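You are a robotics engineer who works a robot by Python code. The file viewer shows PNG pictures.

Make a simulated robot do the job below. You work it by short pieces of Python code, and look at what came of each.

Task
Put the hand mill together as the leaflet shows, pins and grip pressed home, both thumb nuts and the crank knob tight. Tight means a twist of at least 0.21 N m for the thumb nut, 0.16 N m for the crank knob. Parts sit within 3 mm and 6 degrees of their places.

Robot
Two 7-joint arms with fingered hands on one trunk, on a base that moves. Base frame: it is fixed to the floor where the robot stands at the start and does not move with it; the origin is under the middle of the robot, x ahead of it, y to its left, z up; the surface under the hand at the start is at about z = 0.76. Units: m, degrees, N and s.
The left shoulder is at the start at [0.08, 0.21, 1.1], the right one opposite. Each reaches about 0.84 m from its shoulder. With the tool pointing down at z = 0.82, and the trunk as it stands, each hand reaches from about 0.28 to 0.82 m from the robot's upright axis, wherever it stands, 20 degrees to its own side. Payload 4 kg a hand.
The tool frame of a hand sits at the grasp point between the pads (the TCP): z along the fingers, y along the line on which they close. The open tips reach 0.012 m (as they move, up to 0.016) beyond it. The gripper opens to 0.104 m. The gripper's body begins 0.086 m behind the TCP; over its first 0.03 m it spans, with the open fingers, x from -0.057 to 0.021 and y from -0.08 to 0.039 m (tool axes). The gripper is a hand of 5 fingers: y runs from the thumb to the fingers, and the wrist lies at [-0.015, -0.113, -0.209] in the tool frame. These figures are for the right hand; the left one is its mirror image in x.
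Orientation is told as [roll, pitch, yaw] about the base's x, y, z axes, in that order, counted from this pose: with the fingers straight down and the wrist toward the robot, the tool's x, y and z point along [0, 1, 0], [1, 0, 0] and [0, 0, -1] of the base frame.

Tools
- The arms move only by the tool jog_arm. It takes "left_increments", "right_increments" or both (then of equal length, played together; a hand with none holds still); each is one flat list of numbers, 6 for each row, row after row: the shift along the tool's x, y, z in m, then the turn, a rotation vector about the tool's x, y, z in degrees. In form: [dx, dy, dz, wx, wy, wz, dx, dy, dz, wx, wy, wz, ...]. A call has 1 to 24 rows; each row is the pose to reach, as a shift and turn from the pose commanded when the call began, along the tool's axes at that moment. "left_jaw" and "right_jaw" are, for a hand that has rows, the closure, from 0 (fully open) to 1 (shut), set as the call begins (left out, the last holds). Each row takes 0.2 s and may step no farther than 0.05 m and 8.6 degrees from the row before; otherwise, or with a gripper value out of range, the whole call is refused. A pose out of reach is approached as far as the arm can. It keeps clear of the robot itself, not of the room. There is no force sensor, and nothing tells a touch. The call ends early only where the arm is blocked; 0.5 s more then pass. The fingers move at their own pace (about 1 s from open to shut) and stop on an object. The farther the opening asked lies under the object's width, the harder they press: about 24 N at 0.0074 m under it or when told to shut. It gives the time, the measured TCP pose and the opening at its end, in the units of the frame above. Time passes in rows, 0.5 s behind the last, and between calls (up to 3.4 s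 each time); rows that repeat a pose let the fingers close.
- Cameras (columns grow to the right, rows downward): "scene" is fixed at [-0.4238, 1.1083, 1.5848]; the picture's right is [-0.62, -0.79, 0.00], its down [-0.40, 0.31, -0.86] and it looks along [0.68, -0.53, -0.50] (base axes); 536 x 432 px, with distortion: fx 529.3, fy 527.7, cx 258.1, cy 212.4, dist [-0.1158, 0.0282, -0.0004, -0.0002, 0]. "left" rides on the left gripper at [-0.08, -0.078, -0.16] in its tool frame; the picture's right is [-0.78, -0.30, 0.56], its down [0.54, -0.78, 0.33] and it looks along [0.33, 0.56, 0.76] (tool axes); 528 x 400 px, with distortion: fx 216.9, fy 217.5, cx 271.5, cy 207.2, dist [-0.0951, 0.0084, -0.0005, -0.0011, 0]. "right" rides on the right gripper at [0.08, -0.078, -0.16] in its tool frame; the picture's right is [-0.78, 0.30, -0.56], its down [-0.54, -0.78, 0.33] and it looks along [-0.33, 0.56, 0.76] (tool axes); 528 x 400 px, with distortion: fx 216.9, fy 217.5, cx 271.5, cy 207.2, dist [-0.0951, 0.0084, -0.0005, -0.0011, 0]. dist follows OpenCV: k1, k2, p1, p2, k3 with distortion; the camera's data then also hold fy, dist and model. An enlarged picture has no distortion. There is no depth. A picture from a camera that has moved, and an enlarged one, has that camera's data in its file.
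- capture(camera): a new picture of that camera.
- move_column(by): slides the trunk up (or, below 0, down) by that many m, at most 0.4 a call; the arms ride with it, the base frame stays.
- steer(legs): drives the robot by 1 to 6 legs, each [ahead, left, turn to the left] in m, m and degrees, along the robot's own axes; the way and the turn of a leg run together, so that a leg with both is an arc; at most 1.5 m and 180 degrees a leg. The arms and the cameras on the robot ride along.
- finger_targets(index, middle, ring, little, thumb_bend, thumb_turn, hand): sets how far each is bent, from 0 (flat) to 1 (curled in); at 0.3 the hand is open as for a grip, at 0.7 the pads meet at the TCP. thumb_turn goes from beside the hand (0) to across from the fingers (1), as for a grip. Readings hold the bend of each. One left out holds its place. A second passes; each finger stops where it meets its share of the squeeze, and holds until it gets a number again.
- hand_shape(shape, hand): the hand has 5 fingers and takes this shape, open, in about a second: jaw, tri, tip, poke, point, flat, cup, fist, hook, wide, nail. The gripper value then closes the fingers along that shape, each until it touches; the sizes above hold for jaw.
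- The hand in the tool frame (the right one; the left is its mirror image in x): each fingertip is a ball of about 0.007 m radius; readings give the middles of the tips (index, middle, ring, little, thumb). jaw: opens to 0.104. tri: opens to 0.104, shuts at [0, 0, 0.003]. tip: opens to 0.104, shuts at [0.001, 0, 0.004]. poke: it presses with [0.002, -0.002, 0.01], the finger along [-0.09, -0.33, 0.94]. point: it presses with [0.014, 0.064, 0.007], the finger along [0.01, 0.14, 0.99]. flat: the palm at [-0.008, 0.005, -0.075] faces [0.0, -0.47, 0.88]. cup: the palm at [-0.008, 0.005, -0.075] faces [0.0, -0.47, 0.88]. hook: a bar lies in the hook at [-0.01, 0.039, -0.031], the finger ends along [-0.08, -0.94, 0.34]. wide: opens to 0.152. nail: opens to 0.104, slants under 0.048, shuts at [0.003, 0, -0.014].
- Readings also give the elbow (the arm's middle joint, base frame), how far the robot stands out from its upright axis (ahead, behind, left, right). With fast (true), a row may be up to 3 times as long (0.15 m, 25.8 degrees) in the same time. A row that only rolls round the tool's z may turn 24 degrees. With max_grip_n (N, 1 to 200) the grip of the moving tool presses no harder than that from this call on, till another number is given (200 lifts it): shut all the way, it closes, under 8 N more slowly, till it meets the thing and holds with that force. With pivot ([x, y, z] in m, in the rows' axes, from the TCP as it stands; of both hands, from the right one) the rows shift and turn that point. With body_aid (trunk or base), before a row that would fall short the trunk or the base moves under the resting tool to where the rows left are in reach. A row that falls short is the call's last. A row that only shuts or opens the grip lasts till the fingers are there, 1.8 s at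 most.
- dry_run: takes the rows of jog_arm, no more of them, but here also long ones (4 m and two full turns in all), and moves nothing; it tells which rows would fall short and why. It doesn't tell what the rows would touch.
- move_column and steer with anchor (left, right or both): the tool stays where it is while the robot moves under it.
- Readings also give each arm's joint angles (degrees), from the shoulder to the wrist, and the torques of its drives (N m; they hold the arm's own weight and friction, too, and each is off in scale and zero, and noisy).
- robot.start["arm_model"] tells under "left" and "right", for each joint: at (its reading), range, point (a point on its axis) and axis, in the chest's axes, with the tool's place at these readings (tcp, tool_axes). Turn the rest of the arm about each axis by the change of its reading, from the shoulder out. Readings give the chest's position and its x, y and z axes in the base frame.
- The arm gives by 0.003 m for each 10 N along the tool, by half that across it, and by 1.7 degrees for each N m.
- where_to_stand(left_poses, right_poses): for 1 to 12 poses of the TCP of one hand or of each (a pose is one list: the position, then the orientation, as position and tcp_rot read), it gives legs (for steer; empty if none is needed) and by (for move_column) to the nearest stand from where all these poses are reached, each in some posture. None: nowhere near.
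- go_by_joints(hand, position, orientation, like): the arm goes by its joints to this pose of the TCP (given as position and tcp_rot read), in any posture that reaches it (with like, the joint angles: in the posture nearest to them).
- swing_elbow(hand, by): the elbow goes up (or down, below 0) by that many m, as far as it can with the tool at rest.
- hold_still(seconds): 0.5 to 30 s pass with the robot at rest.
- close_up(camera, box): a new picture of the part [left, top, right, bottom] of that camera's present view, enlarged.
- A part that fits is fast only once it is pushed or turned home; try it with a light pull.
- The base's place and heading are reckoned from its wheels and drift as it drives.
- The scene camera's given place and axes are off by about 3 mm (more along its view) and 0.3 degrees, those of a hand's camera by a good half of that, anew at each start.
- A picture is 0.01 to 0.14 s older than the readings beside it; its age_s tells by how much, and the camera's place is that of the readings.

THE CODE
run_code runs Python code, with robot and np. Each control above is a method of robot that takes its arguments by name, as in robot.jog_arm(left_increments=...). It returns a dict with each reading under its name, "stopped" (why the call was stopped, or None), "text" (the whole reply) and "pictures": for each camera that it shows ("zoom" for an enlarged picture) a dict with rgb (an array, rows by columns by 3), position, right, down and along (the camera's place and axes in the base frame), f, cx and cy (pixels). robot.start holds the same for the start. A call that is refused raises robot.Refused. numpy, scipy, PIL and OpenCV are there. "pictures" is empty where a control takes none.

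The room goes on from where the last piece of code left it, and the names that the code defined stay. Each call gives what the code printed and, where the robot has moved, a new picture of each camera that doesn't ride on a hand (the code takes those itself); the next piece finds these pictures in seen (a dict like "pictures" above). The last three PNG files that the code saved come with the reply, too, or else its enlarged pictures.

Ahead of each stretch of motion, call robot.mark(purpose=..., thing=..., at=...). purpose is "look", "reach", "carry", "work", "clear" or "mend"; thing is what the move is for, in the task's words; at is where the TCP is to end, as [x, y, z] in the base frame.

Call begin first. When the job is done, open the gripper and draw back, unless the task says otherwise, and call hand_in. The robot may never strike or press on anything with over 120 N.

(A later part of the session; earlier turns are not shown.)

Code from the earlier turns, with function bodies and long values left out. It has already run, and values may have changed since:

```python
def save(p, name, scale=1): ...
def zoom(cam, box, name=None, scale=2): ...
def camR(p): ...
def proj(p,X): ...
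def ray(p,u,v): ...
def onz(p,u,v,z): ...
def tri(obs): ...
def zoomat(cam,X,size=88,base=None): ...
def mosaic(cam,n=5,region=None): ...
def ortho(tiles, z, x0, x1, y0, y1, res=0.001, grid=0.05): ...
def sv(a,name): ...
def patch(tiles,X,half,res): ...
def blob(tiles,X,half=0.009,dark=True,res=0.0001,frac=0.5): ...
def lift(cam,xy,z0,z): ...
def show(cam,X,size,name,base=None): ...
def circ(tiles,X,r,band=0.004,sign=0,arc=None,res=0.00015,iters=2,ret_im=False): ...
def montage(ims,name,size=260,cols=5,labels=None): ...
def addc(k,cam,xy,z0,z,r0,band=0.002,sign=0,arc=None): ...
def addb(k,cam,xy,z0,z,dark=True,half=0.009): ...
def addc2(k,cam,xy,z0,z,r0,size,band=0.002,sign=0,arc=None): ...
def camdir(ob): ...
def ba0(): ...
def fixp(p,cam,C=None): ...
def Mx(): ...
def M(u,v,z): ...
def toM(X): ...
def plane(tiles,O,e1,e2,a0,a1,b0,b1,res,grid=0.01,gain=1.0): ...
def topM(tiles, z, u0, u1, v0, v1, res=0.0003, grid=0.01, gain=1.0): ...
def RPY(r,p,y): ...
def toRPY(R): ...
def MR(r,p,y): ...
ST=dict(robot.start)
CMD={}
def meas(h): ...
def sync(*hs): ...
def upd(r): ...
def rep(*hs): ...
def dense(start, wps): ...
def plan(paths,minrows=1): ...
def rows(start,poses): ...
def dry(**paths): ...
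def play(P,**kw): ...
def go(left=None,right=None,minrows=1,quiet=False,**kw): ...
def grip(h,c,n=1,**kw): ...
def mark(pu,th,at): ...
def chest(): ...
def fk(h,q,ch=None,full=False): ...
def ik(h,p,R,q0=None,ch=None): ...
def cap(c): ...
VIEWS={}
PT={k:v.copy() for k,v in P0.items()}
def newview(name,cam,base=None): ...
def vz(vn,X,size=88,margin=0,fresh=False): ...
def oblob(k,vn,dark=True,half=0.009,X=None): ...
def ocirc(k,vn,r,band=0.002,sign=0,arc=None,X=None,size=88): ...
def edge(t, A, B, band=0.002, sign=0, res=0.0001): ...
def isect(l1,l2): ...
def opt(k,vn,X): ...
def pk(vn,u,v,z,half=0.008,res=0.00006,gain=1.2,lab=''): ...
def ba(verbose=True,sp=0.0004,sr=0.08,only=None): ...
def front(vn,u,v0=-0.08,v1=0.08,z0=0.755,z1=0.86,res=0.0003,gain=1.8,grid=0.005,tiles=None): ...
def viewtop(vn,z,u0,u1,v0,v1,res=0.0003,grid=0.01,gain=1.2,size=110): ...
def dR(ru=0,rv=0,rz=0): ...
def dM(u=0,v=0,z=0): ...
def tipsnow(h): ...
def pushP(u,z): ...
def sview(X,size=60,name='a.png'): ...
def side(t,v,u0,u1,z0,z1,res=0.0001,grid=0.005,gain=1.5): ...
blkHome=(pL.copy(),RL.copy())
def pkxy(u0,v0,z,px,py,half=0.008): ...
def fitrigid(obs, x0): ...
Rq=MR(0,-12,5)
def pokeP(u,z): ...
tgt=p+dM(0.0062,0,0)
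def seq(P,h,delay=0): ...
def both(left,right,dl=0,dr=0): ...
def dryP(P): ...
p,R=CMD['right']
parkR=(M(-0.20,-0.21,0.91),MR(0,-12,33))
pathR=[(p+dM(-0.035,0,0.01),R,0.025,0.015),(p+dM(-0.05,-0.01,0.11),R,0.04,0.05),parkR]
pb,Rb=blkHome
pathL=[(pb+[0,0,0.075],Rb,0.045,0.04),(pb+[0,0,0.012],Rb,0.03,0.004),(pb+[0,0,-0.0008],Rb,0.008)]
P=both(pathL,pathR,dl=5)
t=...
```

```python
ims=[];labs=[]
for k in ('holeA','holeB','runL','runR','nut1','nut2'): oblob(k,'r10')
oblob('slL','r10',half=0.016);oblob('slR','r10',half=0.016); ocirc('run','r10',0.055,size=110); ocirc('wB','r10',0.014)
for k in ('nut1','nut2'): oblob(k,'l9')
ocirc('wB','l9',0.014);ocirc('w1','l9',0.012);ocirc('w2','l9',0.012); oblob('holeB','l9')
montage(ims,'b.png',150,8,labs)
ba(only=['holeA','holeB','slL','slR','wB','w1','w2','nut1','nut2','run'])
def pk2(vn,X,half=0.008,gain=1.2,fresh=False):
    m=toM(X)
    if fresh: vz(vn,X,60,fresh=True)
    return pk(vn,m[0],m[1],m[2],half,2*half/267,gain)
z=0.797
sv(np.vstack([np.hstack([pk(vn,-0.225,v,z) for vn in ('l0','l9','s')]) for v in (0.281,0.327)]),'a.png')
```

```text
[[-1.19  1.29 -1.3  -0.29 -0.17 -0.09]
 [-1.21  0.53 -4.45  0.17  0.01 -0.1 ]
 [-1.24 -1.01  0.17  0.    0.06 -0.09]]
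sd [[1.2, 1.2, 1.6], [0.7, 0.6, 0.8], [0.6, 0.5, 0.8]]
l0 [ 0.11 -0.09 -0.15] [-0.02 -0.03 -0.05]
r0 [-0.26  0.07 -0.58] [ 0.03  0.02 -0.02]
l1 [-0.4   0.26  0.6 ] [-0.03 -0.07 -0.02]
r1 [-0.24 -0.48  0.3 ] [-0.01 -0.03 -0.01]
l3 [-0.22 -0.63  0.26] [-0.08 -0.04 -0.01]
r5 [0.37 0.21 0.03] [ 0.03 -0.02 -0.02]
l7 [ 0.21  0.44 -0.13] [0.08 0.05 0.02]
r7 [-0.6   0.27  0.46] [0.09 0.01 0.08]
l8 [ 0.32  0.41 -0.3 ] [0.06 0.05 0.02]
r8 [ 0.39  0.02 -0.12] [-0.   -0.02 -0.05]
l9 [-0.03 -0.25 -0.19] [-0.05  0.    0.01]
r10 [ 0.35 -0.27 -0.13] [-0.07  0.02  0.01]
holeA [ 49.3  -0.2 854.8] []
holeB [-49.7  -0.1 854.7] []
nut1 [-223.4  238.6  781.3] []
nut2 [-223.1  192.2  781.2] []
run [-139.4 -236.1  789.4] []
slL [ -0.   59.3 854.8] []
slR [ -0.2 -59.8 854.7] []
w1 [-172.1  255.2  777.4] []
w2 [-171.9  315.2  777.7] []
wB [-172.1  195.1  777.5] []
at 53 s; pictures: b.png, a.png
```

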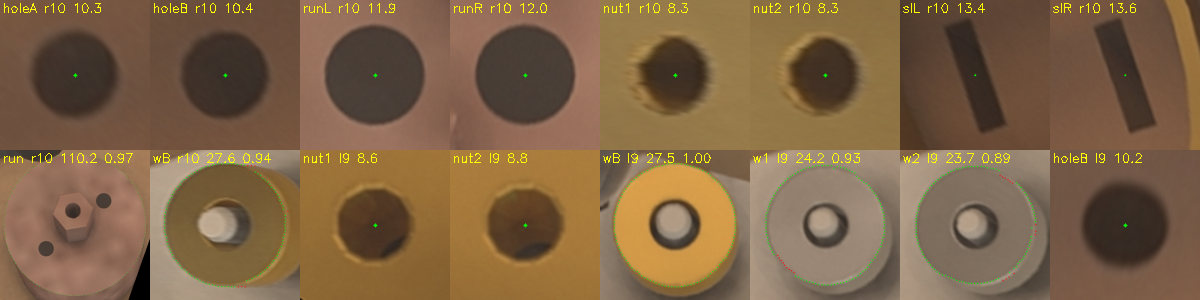

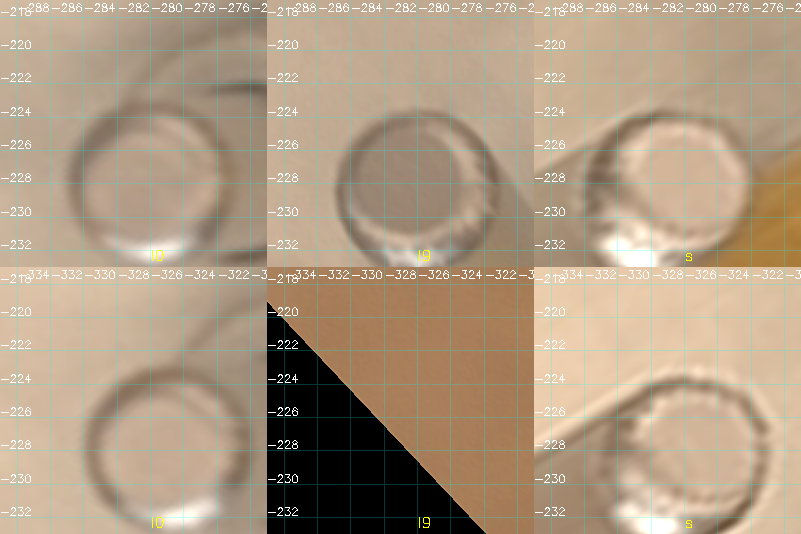

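```python
PT['pin1']=M(-0.228,0.2804,0.7972); PT['pin2']=M(-0.228,0.3252,0.7972)
a=np.hstack([pk(vn,0,0,1.058,0.012,0.024/267) for vn in ('l0','r0','s')])
b=np.hstack([pk(vn,0,0.097,0.968,0.012,0.024/267) for vn in ('l0','r10','s')])
c=np.hstack([pk(vn,0,-0.097,0.968,0.012,0.024/267) for vn in ('l0','r0','s')])
sv(np.vstack([a,b,c]),'a.png')
def vert(t,X,z0,z1,half=0.012,res=0.0001,grid=0.005,gain=1.2):
    o=(t[0] if isinstance(t,list) else t)['position']; d=np.array(X)-o; d[2]=0; d/=np.linalg.norm(d); e1=np.cross(d,[0,0,1.])
    return plane(t,[X[0],X[1],0],e1,[0,0,1],-half,half,z0,z1,res,grid,gain)
t1=sview(M(0,0,1.04),50,None); t2=sview(M(0,0.097,0.95),50,None); t3=sview(PT['pin1'],50,None)
sv(np.hstack([vert(t1,M(0,0,0),1.01,1.08),vert(t2,M(0,0.097,0),0.92,0.99),vert(t3,PT['pin1'],0.75,0.82),vert(t3,PT['nut1'],0.75,0.82,0.02)]),'b.png')
```

```text
Traceback (most recent call last):
  File "code52", line 10, in <module>
    sv(np.hstack([vert(t1,M(0,0,0),1.01,1.08),vert(t2,M(0,0.097,0),0.92,0.99),vert(t3,PT['pin1'],0.75,0.82),vert(t3,PT['nut1'],0.75,0.82,0.02)]),'b.png')
       ~~~~~~~~~^^^^^^^^^^^^^^^^^^^^^^^^^^^^^^^^^^^^^^^^^^^^^^^^^^^^^^^^^^^^^^^^^^^^^^^^^^^^^^^^^^^^^^^^^^^^^^^^^^^^^^^^^^^^^^^^^^^^^^^^^^^^^^^^
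ValueError: all the input array dimensions except for the concatenation axis must match exactly, but along dimension 0, the array at index 0 has size 701 and the array at index 1 has size 700
at 53 s; pictures: a.png
```

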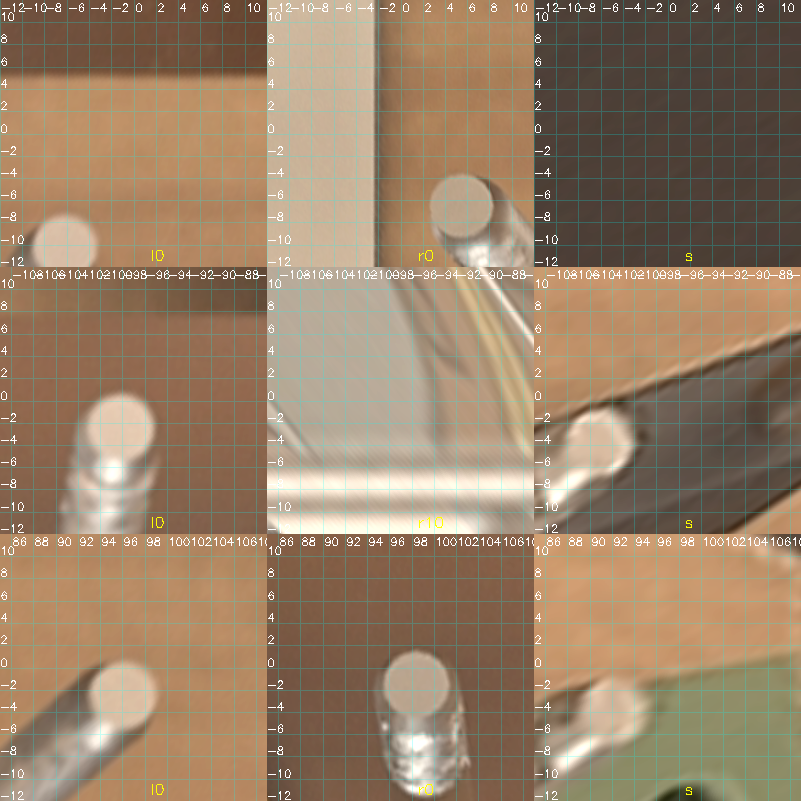

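```python
def hs(L):
    h=max(a.shape[0] for a in L); return np.hstack([np.pad(a,((0,h-a.shape[0]),(0,2),(0,0))) for a in L])
def vs_(L):
    w=max(a.shape[1] for a in L); return np.vstack([np.pad(a,((0,2),(0,w-a.shape[1]),(0,0))) for a in L])
opt('tipC','l0',pkxy(0,0,1.058,65,246,0.012)); opt('tipC','r0',pkxy(0,0,1.058,462,206,0.012))
opt('tipL','l0',pkxy(0,0.097,0.968,121,427,0.012)); opt('tipL','s',pkxy(0,0.097,0.968,599,441,0.012))
opt('tipR','l0',pkxy(0,-0.097,0.968,123,695,0.012)); opt('tipR','r0',pkxy(0,-0.097,0.968,416,684,0.012)); opt('tipR','s',pkxy(0,-0.097,0.968,614,711,0.012))
ba(only=['tipC','tipL','tipR','ring','holeA','holeB'],verbose=False)
for k in ('tipC','tipL','tipR','ring','holeA','holeB'): print(k,toM(PT[k]))
t1=sview(M(0,0,1.04),50,None); t2=sview(M(0,0.097,0.95),50,None); t3=sview(PT['pin1'],50,None)
sv(hs([vert(t1,M(0,0,0),1.0,1.07),vert(t2,M(0,0.097,0),0.91,0.98),vert(t3,PT['pin1'],0.75,0.82),vert(t3,PT['nut1'],0.75,0.82,0.02)]),'b.png')
```

```text
tipC [-0.0003 -0.0003  1.0464]
tipL [-0.0001  0.0977  0.9647]
tipR [-0.0003 -0.0983  0.9649]
ring [-0.0001 -0.0002  0.8598]
holeA [ 0.0493 -0.0003  0.8548]
holeB [-0.0497 -0.0002  0.8547]
at 53 s; pictures: b.png
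```

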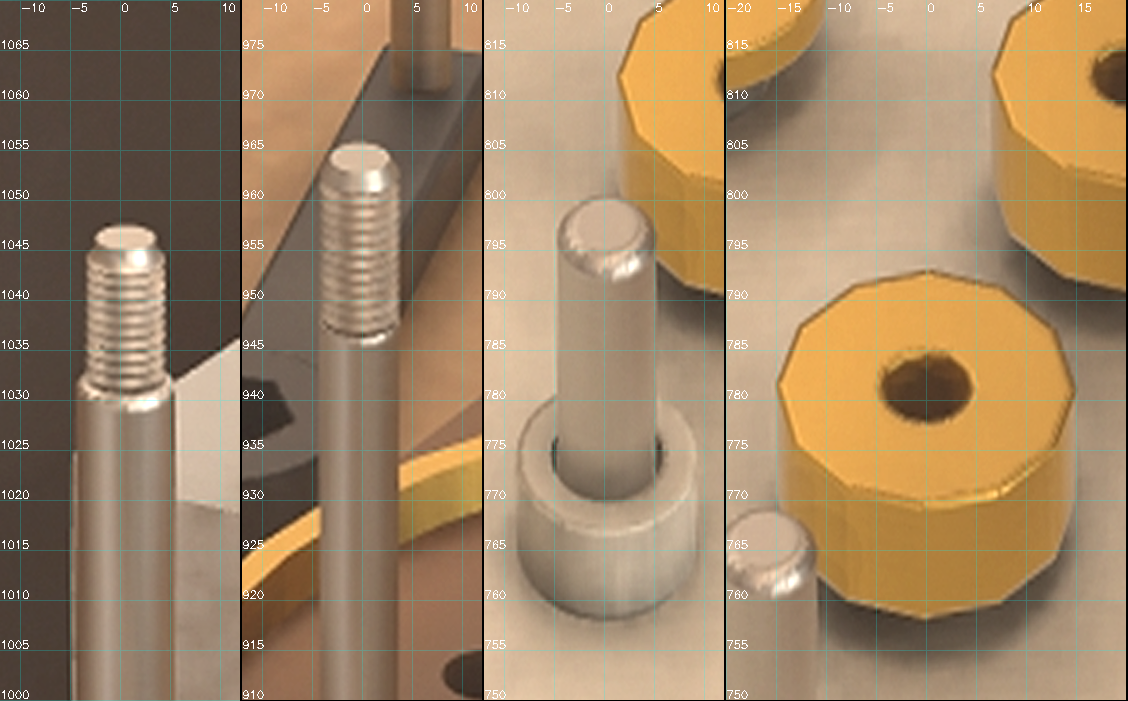

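```python
MC=M(-0.0002,-0.0002,0)
def drytxt(h,path):
    P=plan({h:path})[h]; N=len(P); idx=list(range(N)) if N<=24 else [int(round(i)) for i in np.linspace(0,N-1,24)]
    rr=np.array(rows(CMD[h],[P[i] for i in idx])).reshape(-1,6)
    r=robot.dry_run(**{h+'_increments':[float(x) for x in rr.ravel()]}); return r['text'].split('\n')[0][:260]
p,R=CMD['left']
for y0,y1 in ((0,55),(20,65),(0,80),(-50,-75),(-40,-90)):
    pin=PT['pin1']-[0,0,0.004]; hole=M(-0.0495 if y1>0 else 0.0495,0,0.885)
    path=[(p+[0,0,0.07],R),(pin+[0,0,0.05],MR(0,0,y0)),(pin,MR(0,0,y0)),(pin+[0,0,0.12],MR(0,0,y0)),(hole+[0,0,0.05],MR(0,0,y1)),(hole-[0,0,0.015],MR(0,0,y1))]
    print(y0,y1,drytxt('left',path)); print('   ',ik('left',pin,MR(0,0,y0),[70,50,-60,100,50,-90,0]),ik('left',hole,MR(0,0,y1),[20,70,-60,70,20,-80,60 if y1>0 else -40]))
```

```text
0 55 every row is in reach
    (array([  53.,    9.,   12.,  120.,   24., -100.,  -36.]), 0.0) (array([  30.,   99., -102.,   79.,   69., -100.,  121.]), 0.0)
20 65 every row is in reach
    (array([ 36.,   4.,  21., 124.,  10., -93., -15.]), 0.0) (array([  26.,  100., -105.,   73.,   75., -102.,  128.]), 0.0)
0 80 every row is in reach
    (array([  53.,    9.,   12.,  120.,   24., -100.,  -36.]), 0.0) (array([  21.,  101., -109.,   64.,   84., -106.,  137.]), 0.0)
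-50 -75 every row is in reach
    (array([  88.,   26.,  -26.,   99.,   55., -115.,  -68.]), 0.0) (array([ 35.,  79., -59.,  40.,  90., -80., -58.]), 0.0)
-40 -90 every row is in reach
    (array([  81.,   22.,  -16.,  104.,   48., -114.,  -63.]), 0.0) (array([ 27.,  83., -55.,  22.,  91., -89., -79.]), 0.0)
at 53 s; pictures: scene
```

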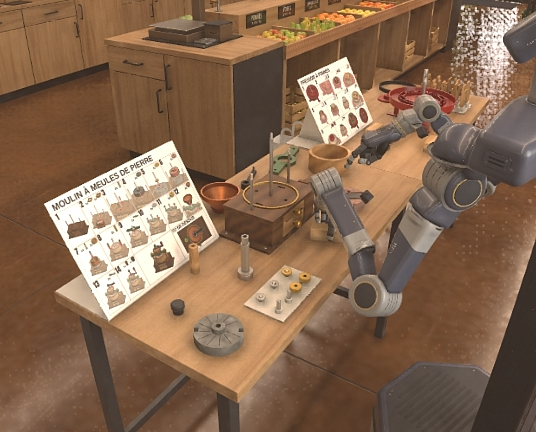

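```python
p,R=CMD['left']; Rk=MR(0,0,-30); hov=PT['pin1']+[0,0,0.04]
mark('clear','stray block',p+[0,0,0.06])
grip('left',0.45)
mark('reach','pin',hov)
go(left=[(p+[0,0,0.065],R,0.03,0.035),(hov+dM(0,-0.06,0.012),Rk,0.045,0.05),(hov,Rk)])
upd(robot.hand_shape(shape='tri',hand='left')); print(ST['left_fingertips'],ST['left_bend'])
newview('l11','left'); save(VIEWS['l11']['base'],'l.png',2)
```

```text
left M [-0.1845 -0.0265  0.7801] rpyM [ -0.   -0.2 -69.8] errM mm [ 1.3 -1.4 -0.1] deg [-0.2 -0.1 -0. ] w 0.0574 jaw [0.48, 0.48, 0.48, 0.48, 0.48, 1.0]
    q [64.5, 31.4, -66.6, 107.3, 53.4, -85.6, -32.3] tau [1.26, 6.94, 2.11, 5.14, 0.72, 0.43, -0.3]
t 54.6 stopped None chest [0.0021, 0.0021, 1.0997]
    tips [[-0.0057, 0.0364, 0.0044], [0.0099, 0.0367, 0.0047], [0.0267, 0.0359, -0.0004], [0.0429, 0.0383, -0.0116], [-0.0003, -0.037, 0.0033]]
left M [-0.2292  0.28    0.8377] rpyM [  0.    0.2 -30. ] errM mm [-1.4 -0.6  0.5] deg [ 0.1  0.2 -0. ] w 0.0573 jaw [0.48, 0.48, 0.48, 0.48, 0.48, 1.0]
    q [99.2, 29.8, -37.4, 110.6, 57.5, -108.6, -42.4] tau [1.25, 8.88, 0.52, 4.69, 0.64, 0.24, -0.23]
t 57.4 stopped None chest [0.002, 0.0002, 1.1014]
[[-0.0081, 0.059, 0.0033], [0.0087, 0.0591, 0.0044], [0.0249, -0.0073, -0.052], [0.0354, -0.0087, -0.0567], [-0.0005, -0.0583, 0.0011]] [0.31, 0.3, 0.93, 0.93, 0.35, 0.98]
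at 58 s; pictures: scene, l.png
```

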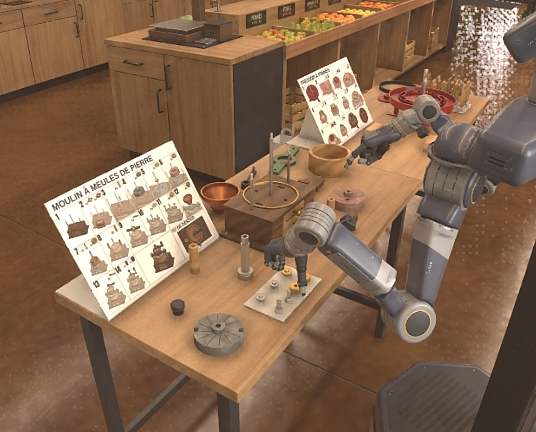

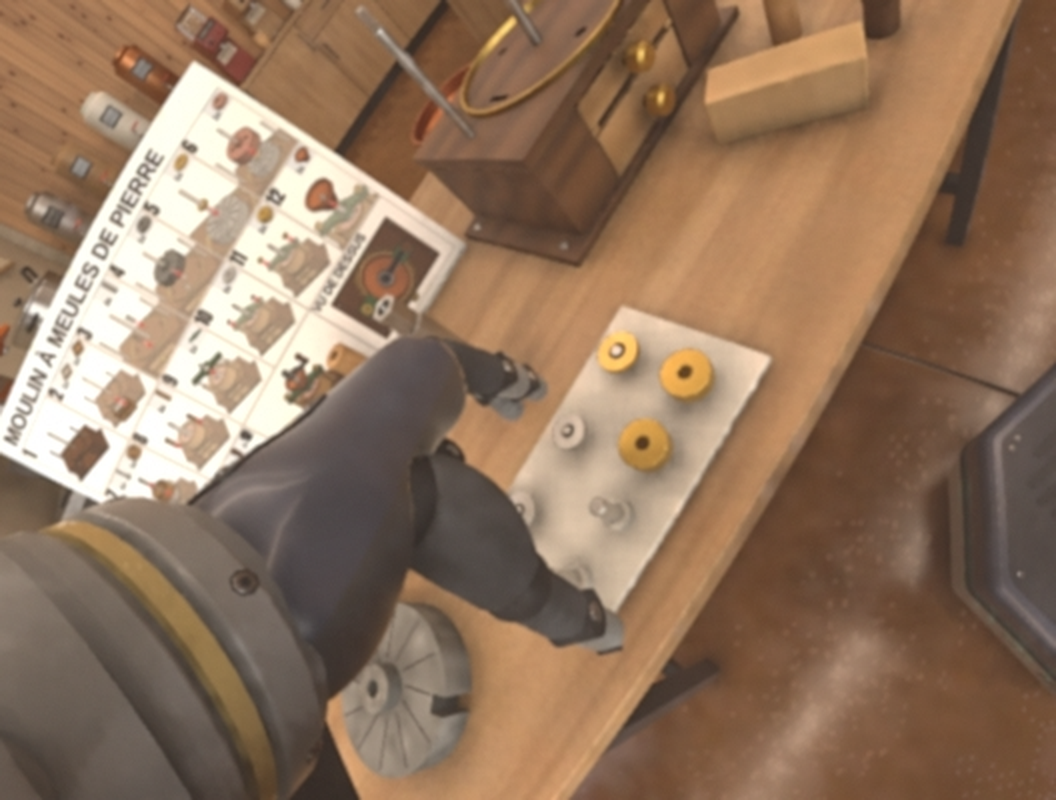

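```python
ims=[];labs=[]
for k in ('nut1','nut2','holeB'): oblob(k,'l11')
ocirc('wB','l11',0.014);ocirc('w1','l11',0.012); oblob('slL','l11',half=0.016)
ba(verbose=False)
tgt=PT['pin1'].copy(); tgt[2]=0.7955
mark('reach','pin',tgt)
go(left=[(tgt+dM(0.0005,0.0002,0),Rk,0.014)],left_jaw=0.72,minrows=4)
print(ST['left_fingertips']); print(toM(tipsnow('left')[0]))
newview('l12','left'); save(vz('l12',PT['pin1'],88,fresh=True),'a.png',2)
sv(pk('l11',-0.228,0.2804,0.7972),'b.png')
```

```text
left M [-0.2279  0.2817  0.7954] rpyM [  0.    0.2 -30. ] errM mm [-0.6  0.9 -0.1] deg [ 0.1  0.2 -0. ] w 0.0324 tri [0.58, 0.58, 0.95, 0.96, 0.58, 1.0]
    q [96.8, 21.6, -33.6, 108.4, 49.9, -106.4, -51.6] tau [0.41, 7.84, 0.48, 5.41, 0.78, 0.22, -0.29]
t 59.9 stopped None chest [0.0024, 0.0008, 1.0997]
[[-0.0091, 0.0216, 0.0041], [0.0086, 0.0238, 0.0043], [0.0247, -0.0068, -0.0548], [0.0361, -0.0076, -0.0625], [-0.0007, -0.0228, 0.003]]
[[-0.2132  0.2621  0.792 ]
 [-0.2039  0.277   0.792 ]
 [-0.2215  0.3061  0.851 ]
 [-0.2167  0.3172  0.858 ]
 [-0.2484  0.2921  0.792 ]]
at 60 s; pictures: scene, a.png, b.png
```

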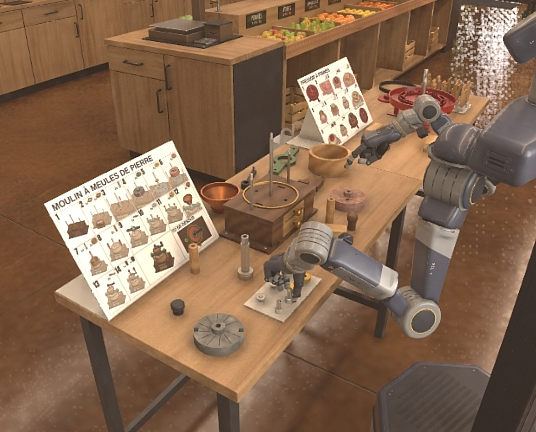

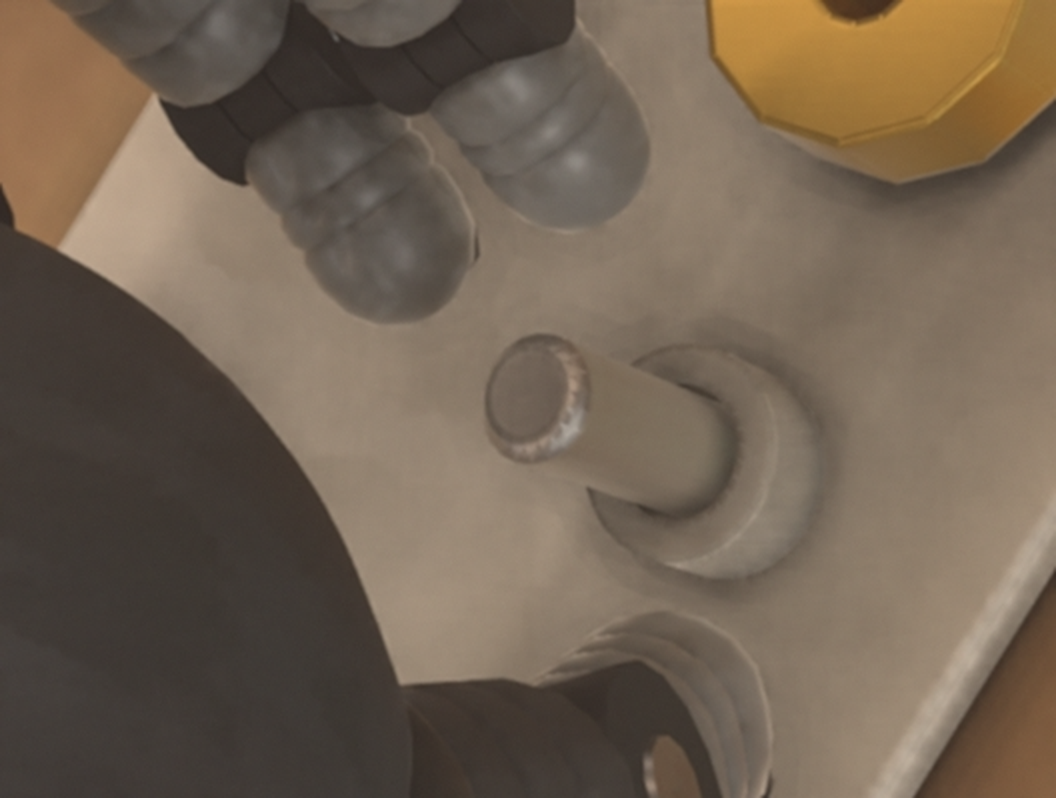

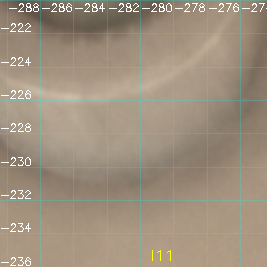

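```python
VIEWS['l11']['tiles'].pop()
def toT(h,X): p,R=meas(h); return (np.array(X)-p)@R
t=VIEWS['l12']['tiles'][-1]
X=onz(t,527/2-.25,393/2-.25,0.7972); print(toM(X),toT('left',X))
mark('reach','pin',CMD['left'][0])
grip('left',1.0,max_grip_n=20)
newview('l12','left'); t=vz('l12',PT['pin1'],88,fresh=True); save(t,'a.png',2)
```

```text
[-0.2278  0.2805  0.7972] [-0.001   0.0008 -0.0018]
left M [-0.2279  0.2817  0.7955] rpyM [  0.    0.2 -30. ] errM mm [-0.6  0.9  0. ] deg [ 0.1  0.2 -0. ] w 0.0026 tri [0.69, 0.71, 0.97, 0.98, 0.68, 1.0]
    q [96.8, 21.6, -33.6, 108.4, 49.9, -106.4, -51.6] tau [0.91, 7.18, 0.67, 4.67, 0.81, 0.3, -0.33]
t 61.6 stopped None chest [0.0025, 0.0009, 1.0996]
    tips [[-0.0099, 0.0068, 0.004], [0.0091, 0.0038, 0.0022], [0.0251, -0.0072, -0.0584], [0.0351, -0.0081, -0.0635], [0.0, -0.0049, 0.0011]]
at 62 s; pictures: scene, a.png
```

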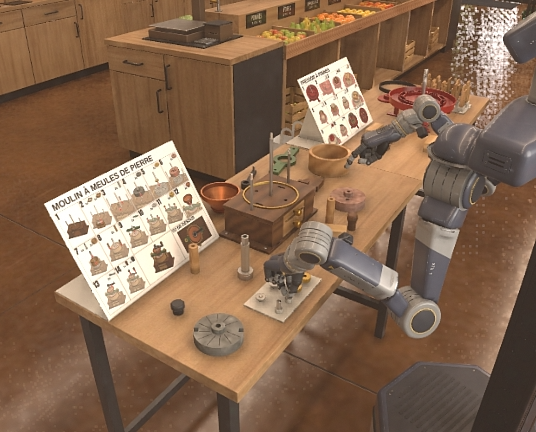

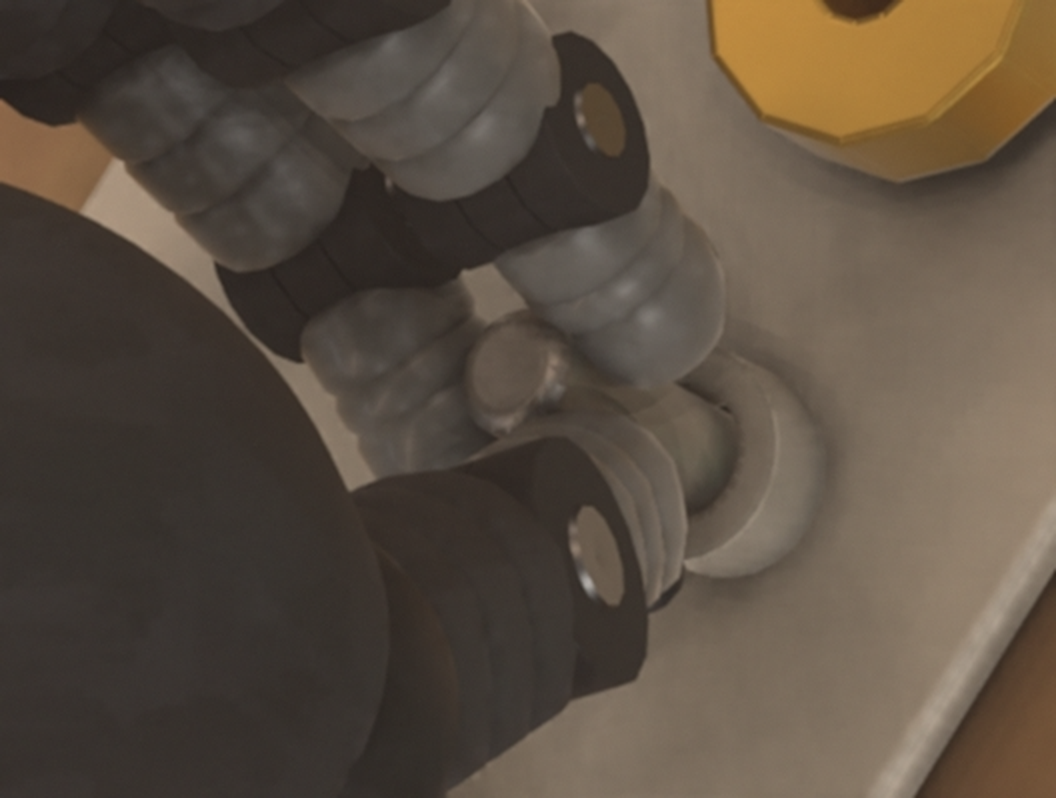

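```python
p,R=CMD['left']; Rh=MR(0,0,-80); tgt=M(0.0495,0.002,0.891)
path=[(p+[0,0,0.014],R,0.008,0.003),(p+[0,0,0.10],R,0.04,0.05),(M(-0.08,0.19,1.005),MR(0,0,-55),0.045,0.06),(M(0.058,0.09,1.005),Rh,0.045,0.04),(M(0.055,0.002,0.96),Rh,0.04,0.03),(tgt,Rh,0.025)]
print(drytxt('left',path))
mark('carry','pin',tgt)
go(left=path); print(ST['left_fingertips'])
newview('l13','left'); newview('r13','right')
X=M(0.0495,0,0.868)
tl=vz('l13',X,88,fresh=True); tr=vz('r13',X,60,fresh=True); ts=sview(X,50,None)
save(tl,'a.png',2); sv(hs([vert(tr,X,0.845,0.905,0.02),vert(ts,X,0.845,0.905,0.02)]),'b.png')
```

```text
every row is in reach
left M [0.0504 0.0027 0.8907] rpyM [  0.    0.  -79.8] errM mm [ 0.9  0.7 -0.3] deg [-0.   0.   0.1] w 0.0 tri [0.71, 0.73, 1.0, 1.0, 0.74, 1.0]
    q [32.1, 77.7, -47.3, 36.7, 80.9, -86.6, -63.6] tau [0.4, 17.59, 2.64, 4.06, 0.93, 0.17, -0.29]
t 66.0 stopped None chest [0.0042, 0.0006, 1.0995]
[[-0.0054, 0.0021, 0.0033], [0.0088, -0.0015, 0.0], [0.0242, -0.0037, -0.0651], [0.0368, -0.0046, -0.0709], [-0.0006, 0.0007, 0.0005]]
at 66 s; pictures: scene, a.png, b.png
```

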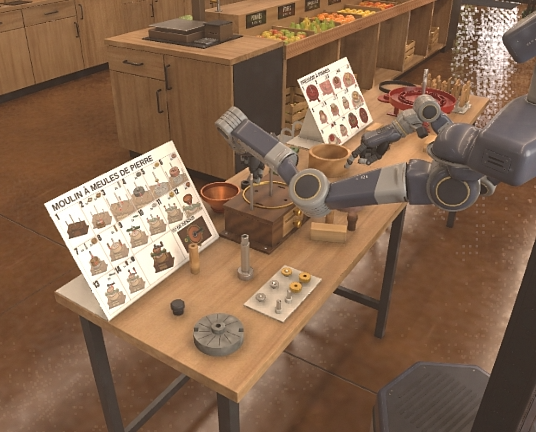

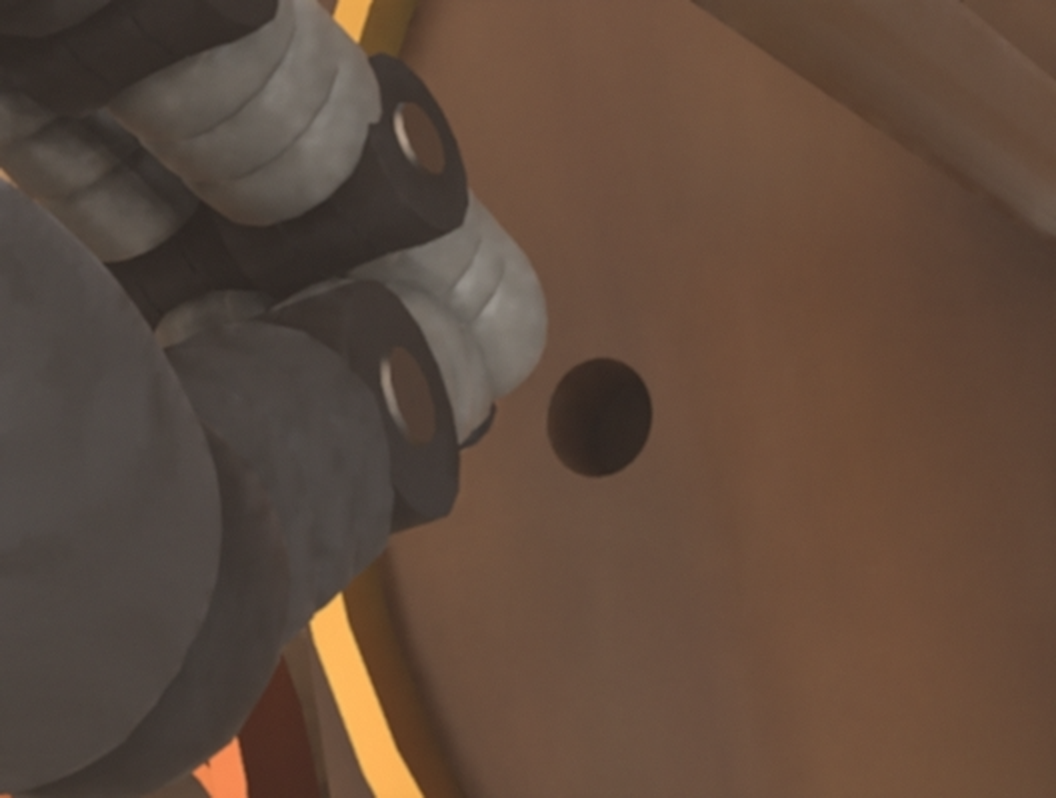

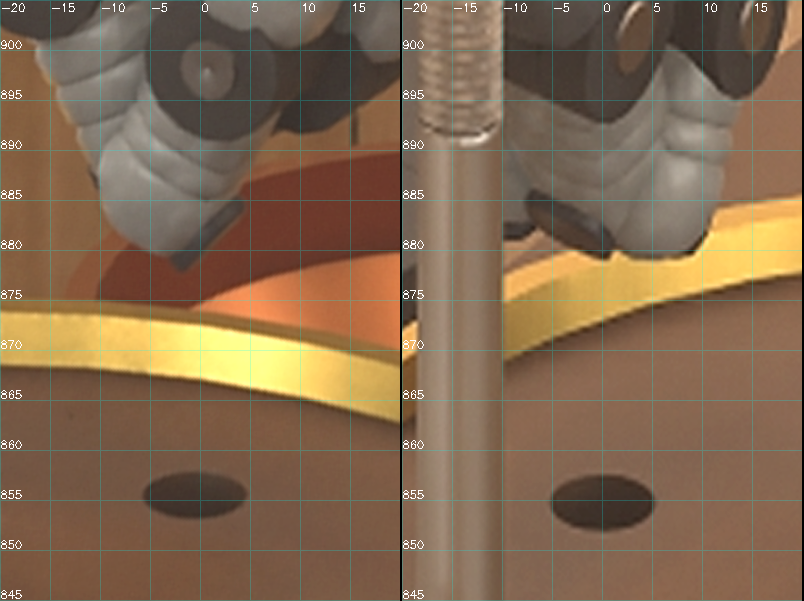

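```python
t=sview(M(-0.21,0.27,0.78),90)
```

```text
at 66 s; pictures: a.png
```

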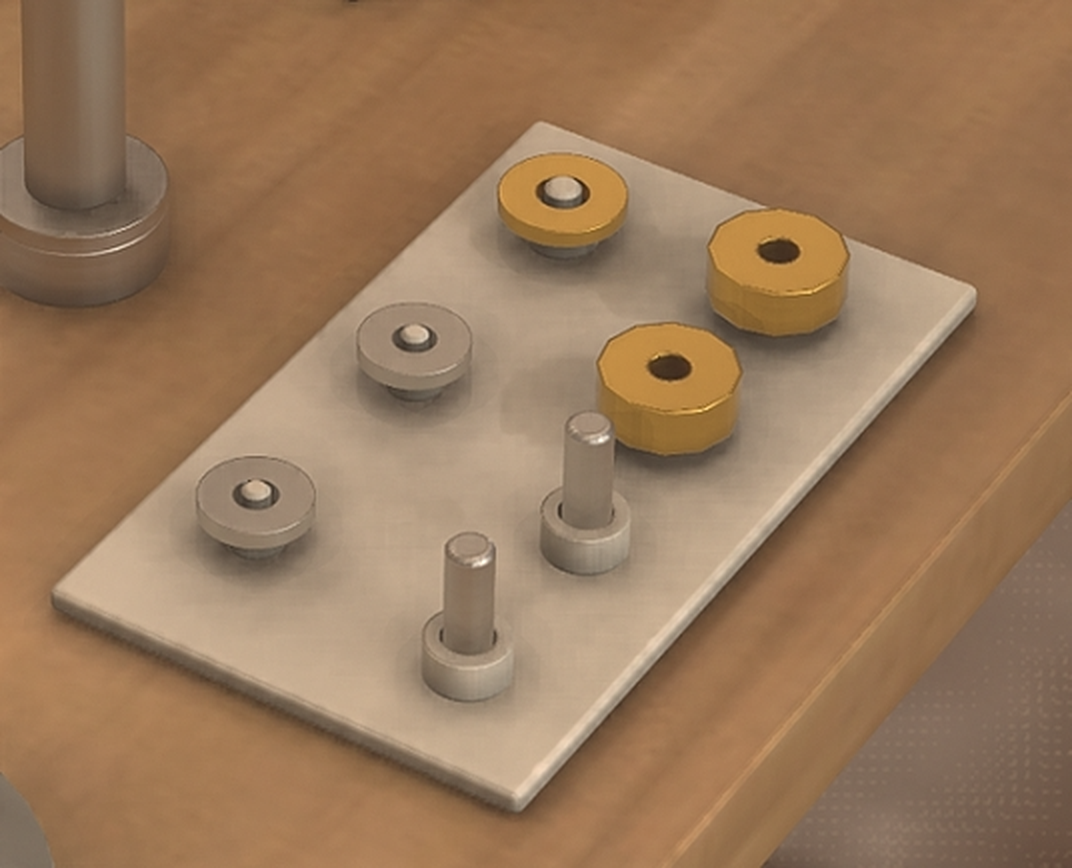

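```python
t=sview(PT['pin1'],50,None); a=topM(t,0.7972,-0.236,-0.220,0.272,0.288,0.00006,0.002); sv(a,'b.png')
p,R=CMD['left']
tgt=M(-0.2278,0.2805,0.7915)-Rk[:,1]*0.0018
path=[(M(0.055,0.002,0.96),Rh,0.04,0.03),(M(0.058,0.09,1.0),Rh,0.045,0.04),(M(-0.08,0.19,0.99),MR(0,0,-55),0.045,0.06),(tgt+[0,0,0.07],Rk,0.045,0.04),(tgt,Rk,0.015)]
mark('mend','pin',tgt)
go(left=path,left_jaw=0.72); print(ST['left_fingertips'])
newview('l12','left'); t=vz('l12',PT['pin1'],88,fresh=True); save(t,'a.png',2)
c,d,ob,q=circ(t,PT['pin1'],0.0047,0.0015,res=0.0001); print(toM(c),d,q,toT('left',c))
```

```text
left M [-0.2308  0.2811  0.7903] rpyM [  0.   -0.3 -30.2] errM mm [-1.4 -0.3 -1.2] deg [-0.2 -0.3 -0.2] w 0.0274 tri [0.59, 0.59, 0.95, 0.96, 0.6, 1.0]
    q [97.4, 20.4, -33.4, 108.3, 49.7, -106.2, -53.1] tau [1.22, 7.72, 0.27, 5.15, 0.76, 0.29, -0.31]
t 70.2 stopped None chest [0.0029, 0.0008, 1.0993]
[[-0.0086, 0.0218, 0.0046], [0.0092, 0.0215, 0.0037], [0.0256, -0.0066, -0.0546], [0.037, -0.0088, -0.0626], [-0.0004, -0.0227, 0.003]]
[-0.2285  0.2786  0.7972] 0.008052028359446982 0.6833333333333333 [-0.001   0.0033 -0.0069]
at 70 s; pictures: scene, b.png, a.png
```

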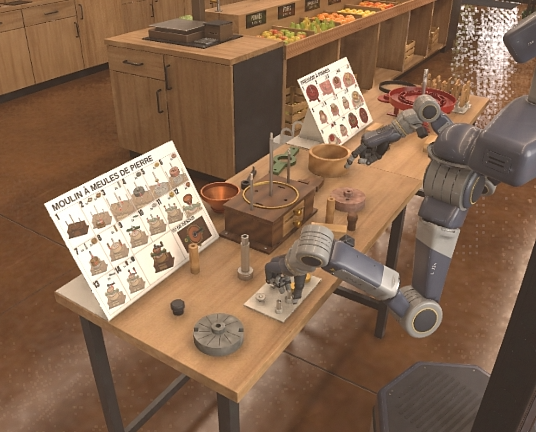

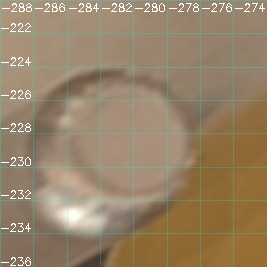

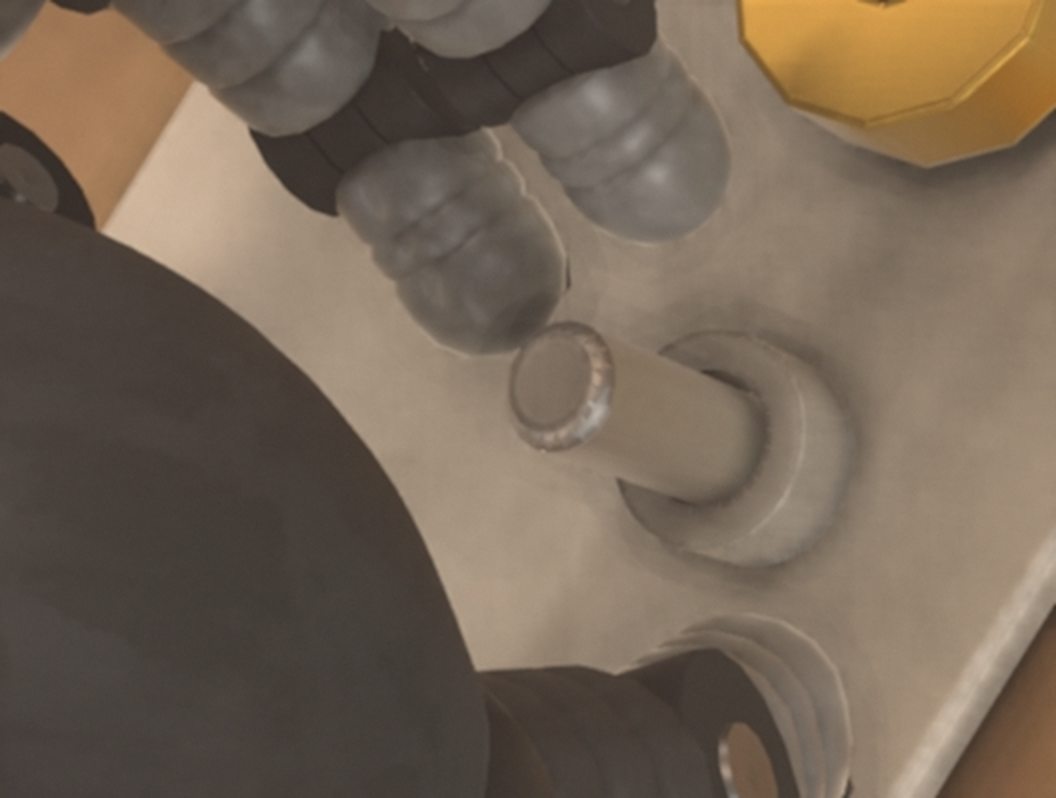

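```python
X=onz(t,552/2-.25,381/2-.25,0.7972); print(toM(X),toT('left',X))
e=toT('left',X)-np.array([0,0.0015,0]); e[2]=0
p,R=CMD['left']
mark('reach','pin',p+R@e)
if np.linalg.norm(e)>0.0009: go(left=[(p+R@e,R,0.005)])
grip('left',1.0,max_grip_n=6)
newview('l12','left'); t=vz('l12',PT['pin1'],88,fresh=True); save(t,'a.png',2)
```

```text
[-0.229   0.2787  0.7972] [-0.0012  0.0028 -0.0069]
left M [-0.2304  0.2793  0.7909] rpyM [  0.   -0.2 -29.8] errM mm [-1.5 -0.4 -0.6] deg [-0.1 -0.2  0.2] w 0.0274 tri [0.59, 0.59, 0.95, 0.96, 0.6, 1.0]
    q [95.1, 20.0, -31.1, 108.7, 48.7, -106.7, -52.8] tau [1.47, 7.81, 0.97, 4.92, 0.88, 0.04, -0.18]
t 70.7 stopped None chest [0.0012, 0.0004, 1.1001]
left M [-0.2303  0.2794  0.7913] rpyM [ -0.1  -0.2 -29.8] errM mm [-1.5 -0.3 -0.2] deg [-0.2 -0.1  0.2] w 0.0 tri [0.69, 0.69, 0.96, 0.97, 0.7, 1.0]
    q [95.1, 20.1, -31.1, 108.7, 48.7, -106.7, -52.7] tau [0.55, 8.04, 0.43, 5.06, 0.88, 0.04, -0.24]
t 72.2 stopped None chest [0.0011, 0.0006, 1.1002]
    tips [[-0.009, 0.0068, 0.0035], [0.0086, 0.0087, 0.0046], [0.0256, -0.0073, -0.0565], [0.0364, -0.0079, -0.0636], [-0.0005, -0.0087, 0.0038]]
at 72 s; pictures: scene, a.png
```

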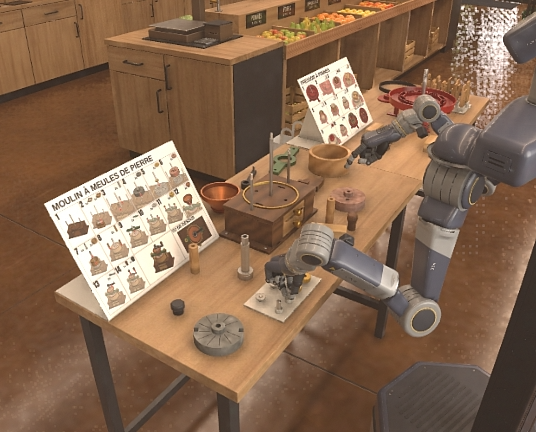

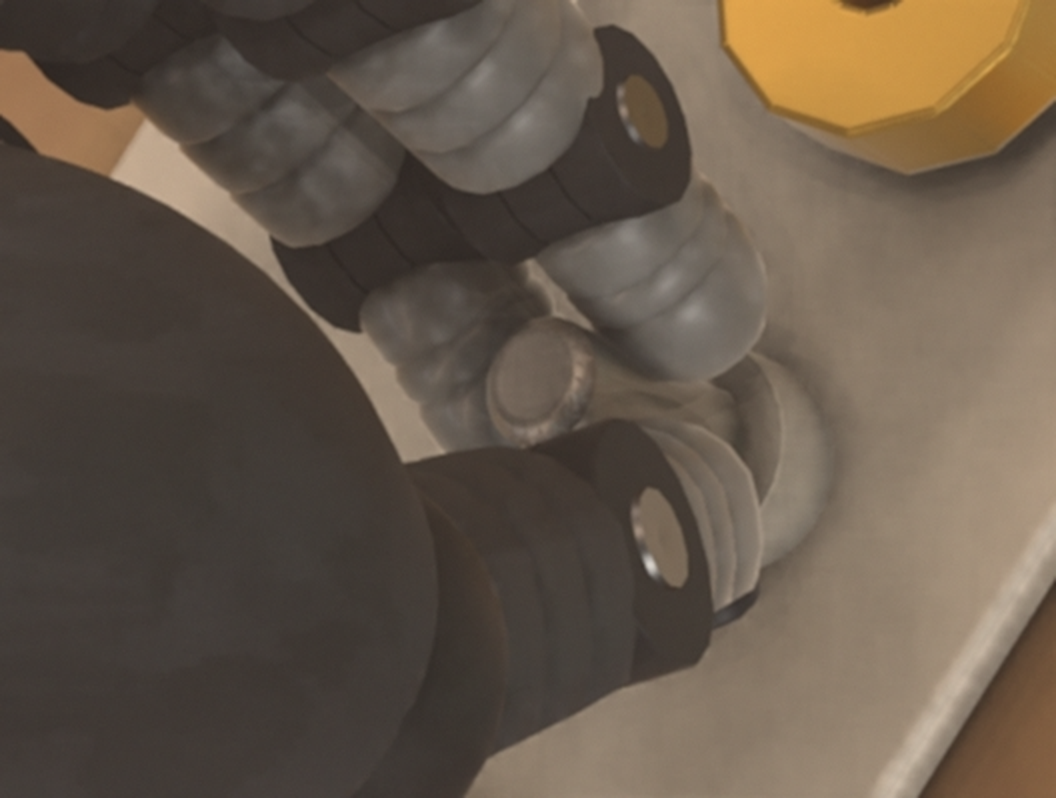

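```python
p,R=CMD['left']; tgt=p+[0,0,0.03]
mark('carry','pin',tgt)
go(left=[(p+[0,0,0.012],R,0.006,0.002),(tgt,R,0.012)]); print(ST['left_fingertips'])
newview('l12','left'); t=vz('l12',PT['pin1']+[0,0,0.02],88,fresh=True); save(t,'a.png',2)
sview(PT['pin1']+[0,0,0.01],50,'b.png');
```

```text
left M [-0.2284  0.2784  0.8229] rpyM [ -0.1  -0.2 -29.8] errM mm [ 0.4 -1.3  1.4] deg [-0.2 -0.1  0.1] w 0.0 tri [0.7, 0.69, 1.0, 1.0, 0.7, 1.0]
    q [93.5, 24.4, -29.5, 110.7, 52.0, -110.2, -47.4] tau [1.15, 7.96, 0.91, 4.4, 0.78, 0.3, -0.24]
t 73.4 stopped None chest [0.001, 0.0006, 1.1002]
[[-0.009, 0.0068, 0.0035], [0.0086, 0.0087, 0.0046], [0.025, -0.0063, -0.0617], [0.0361, -0.0073, -0.0682], [-0.0005, -0.0087, 0.0038]]
at 73 s; pictures: scene, a.png, b.png
```

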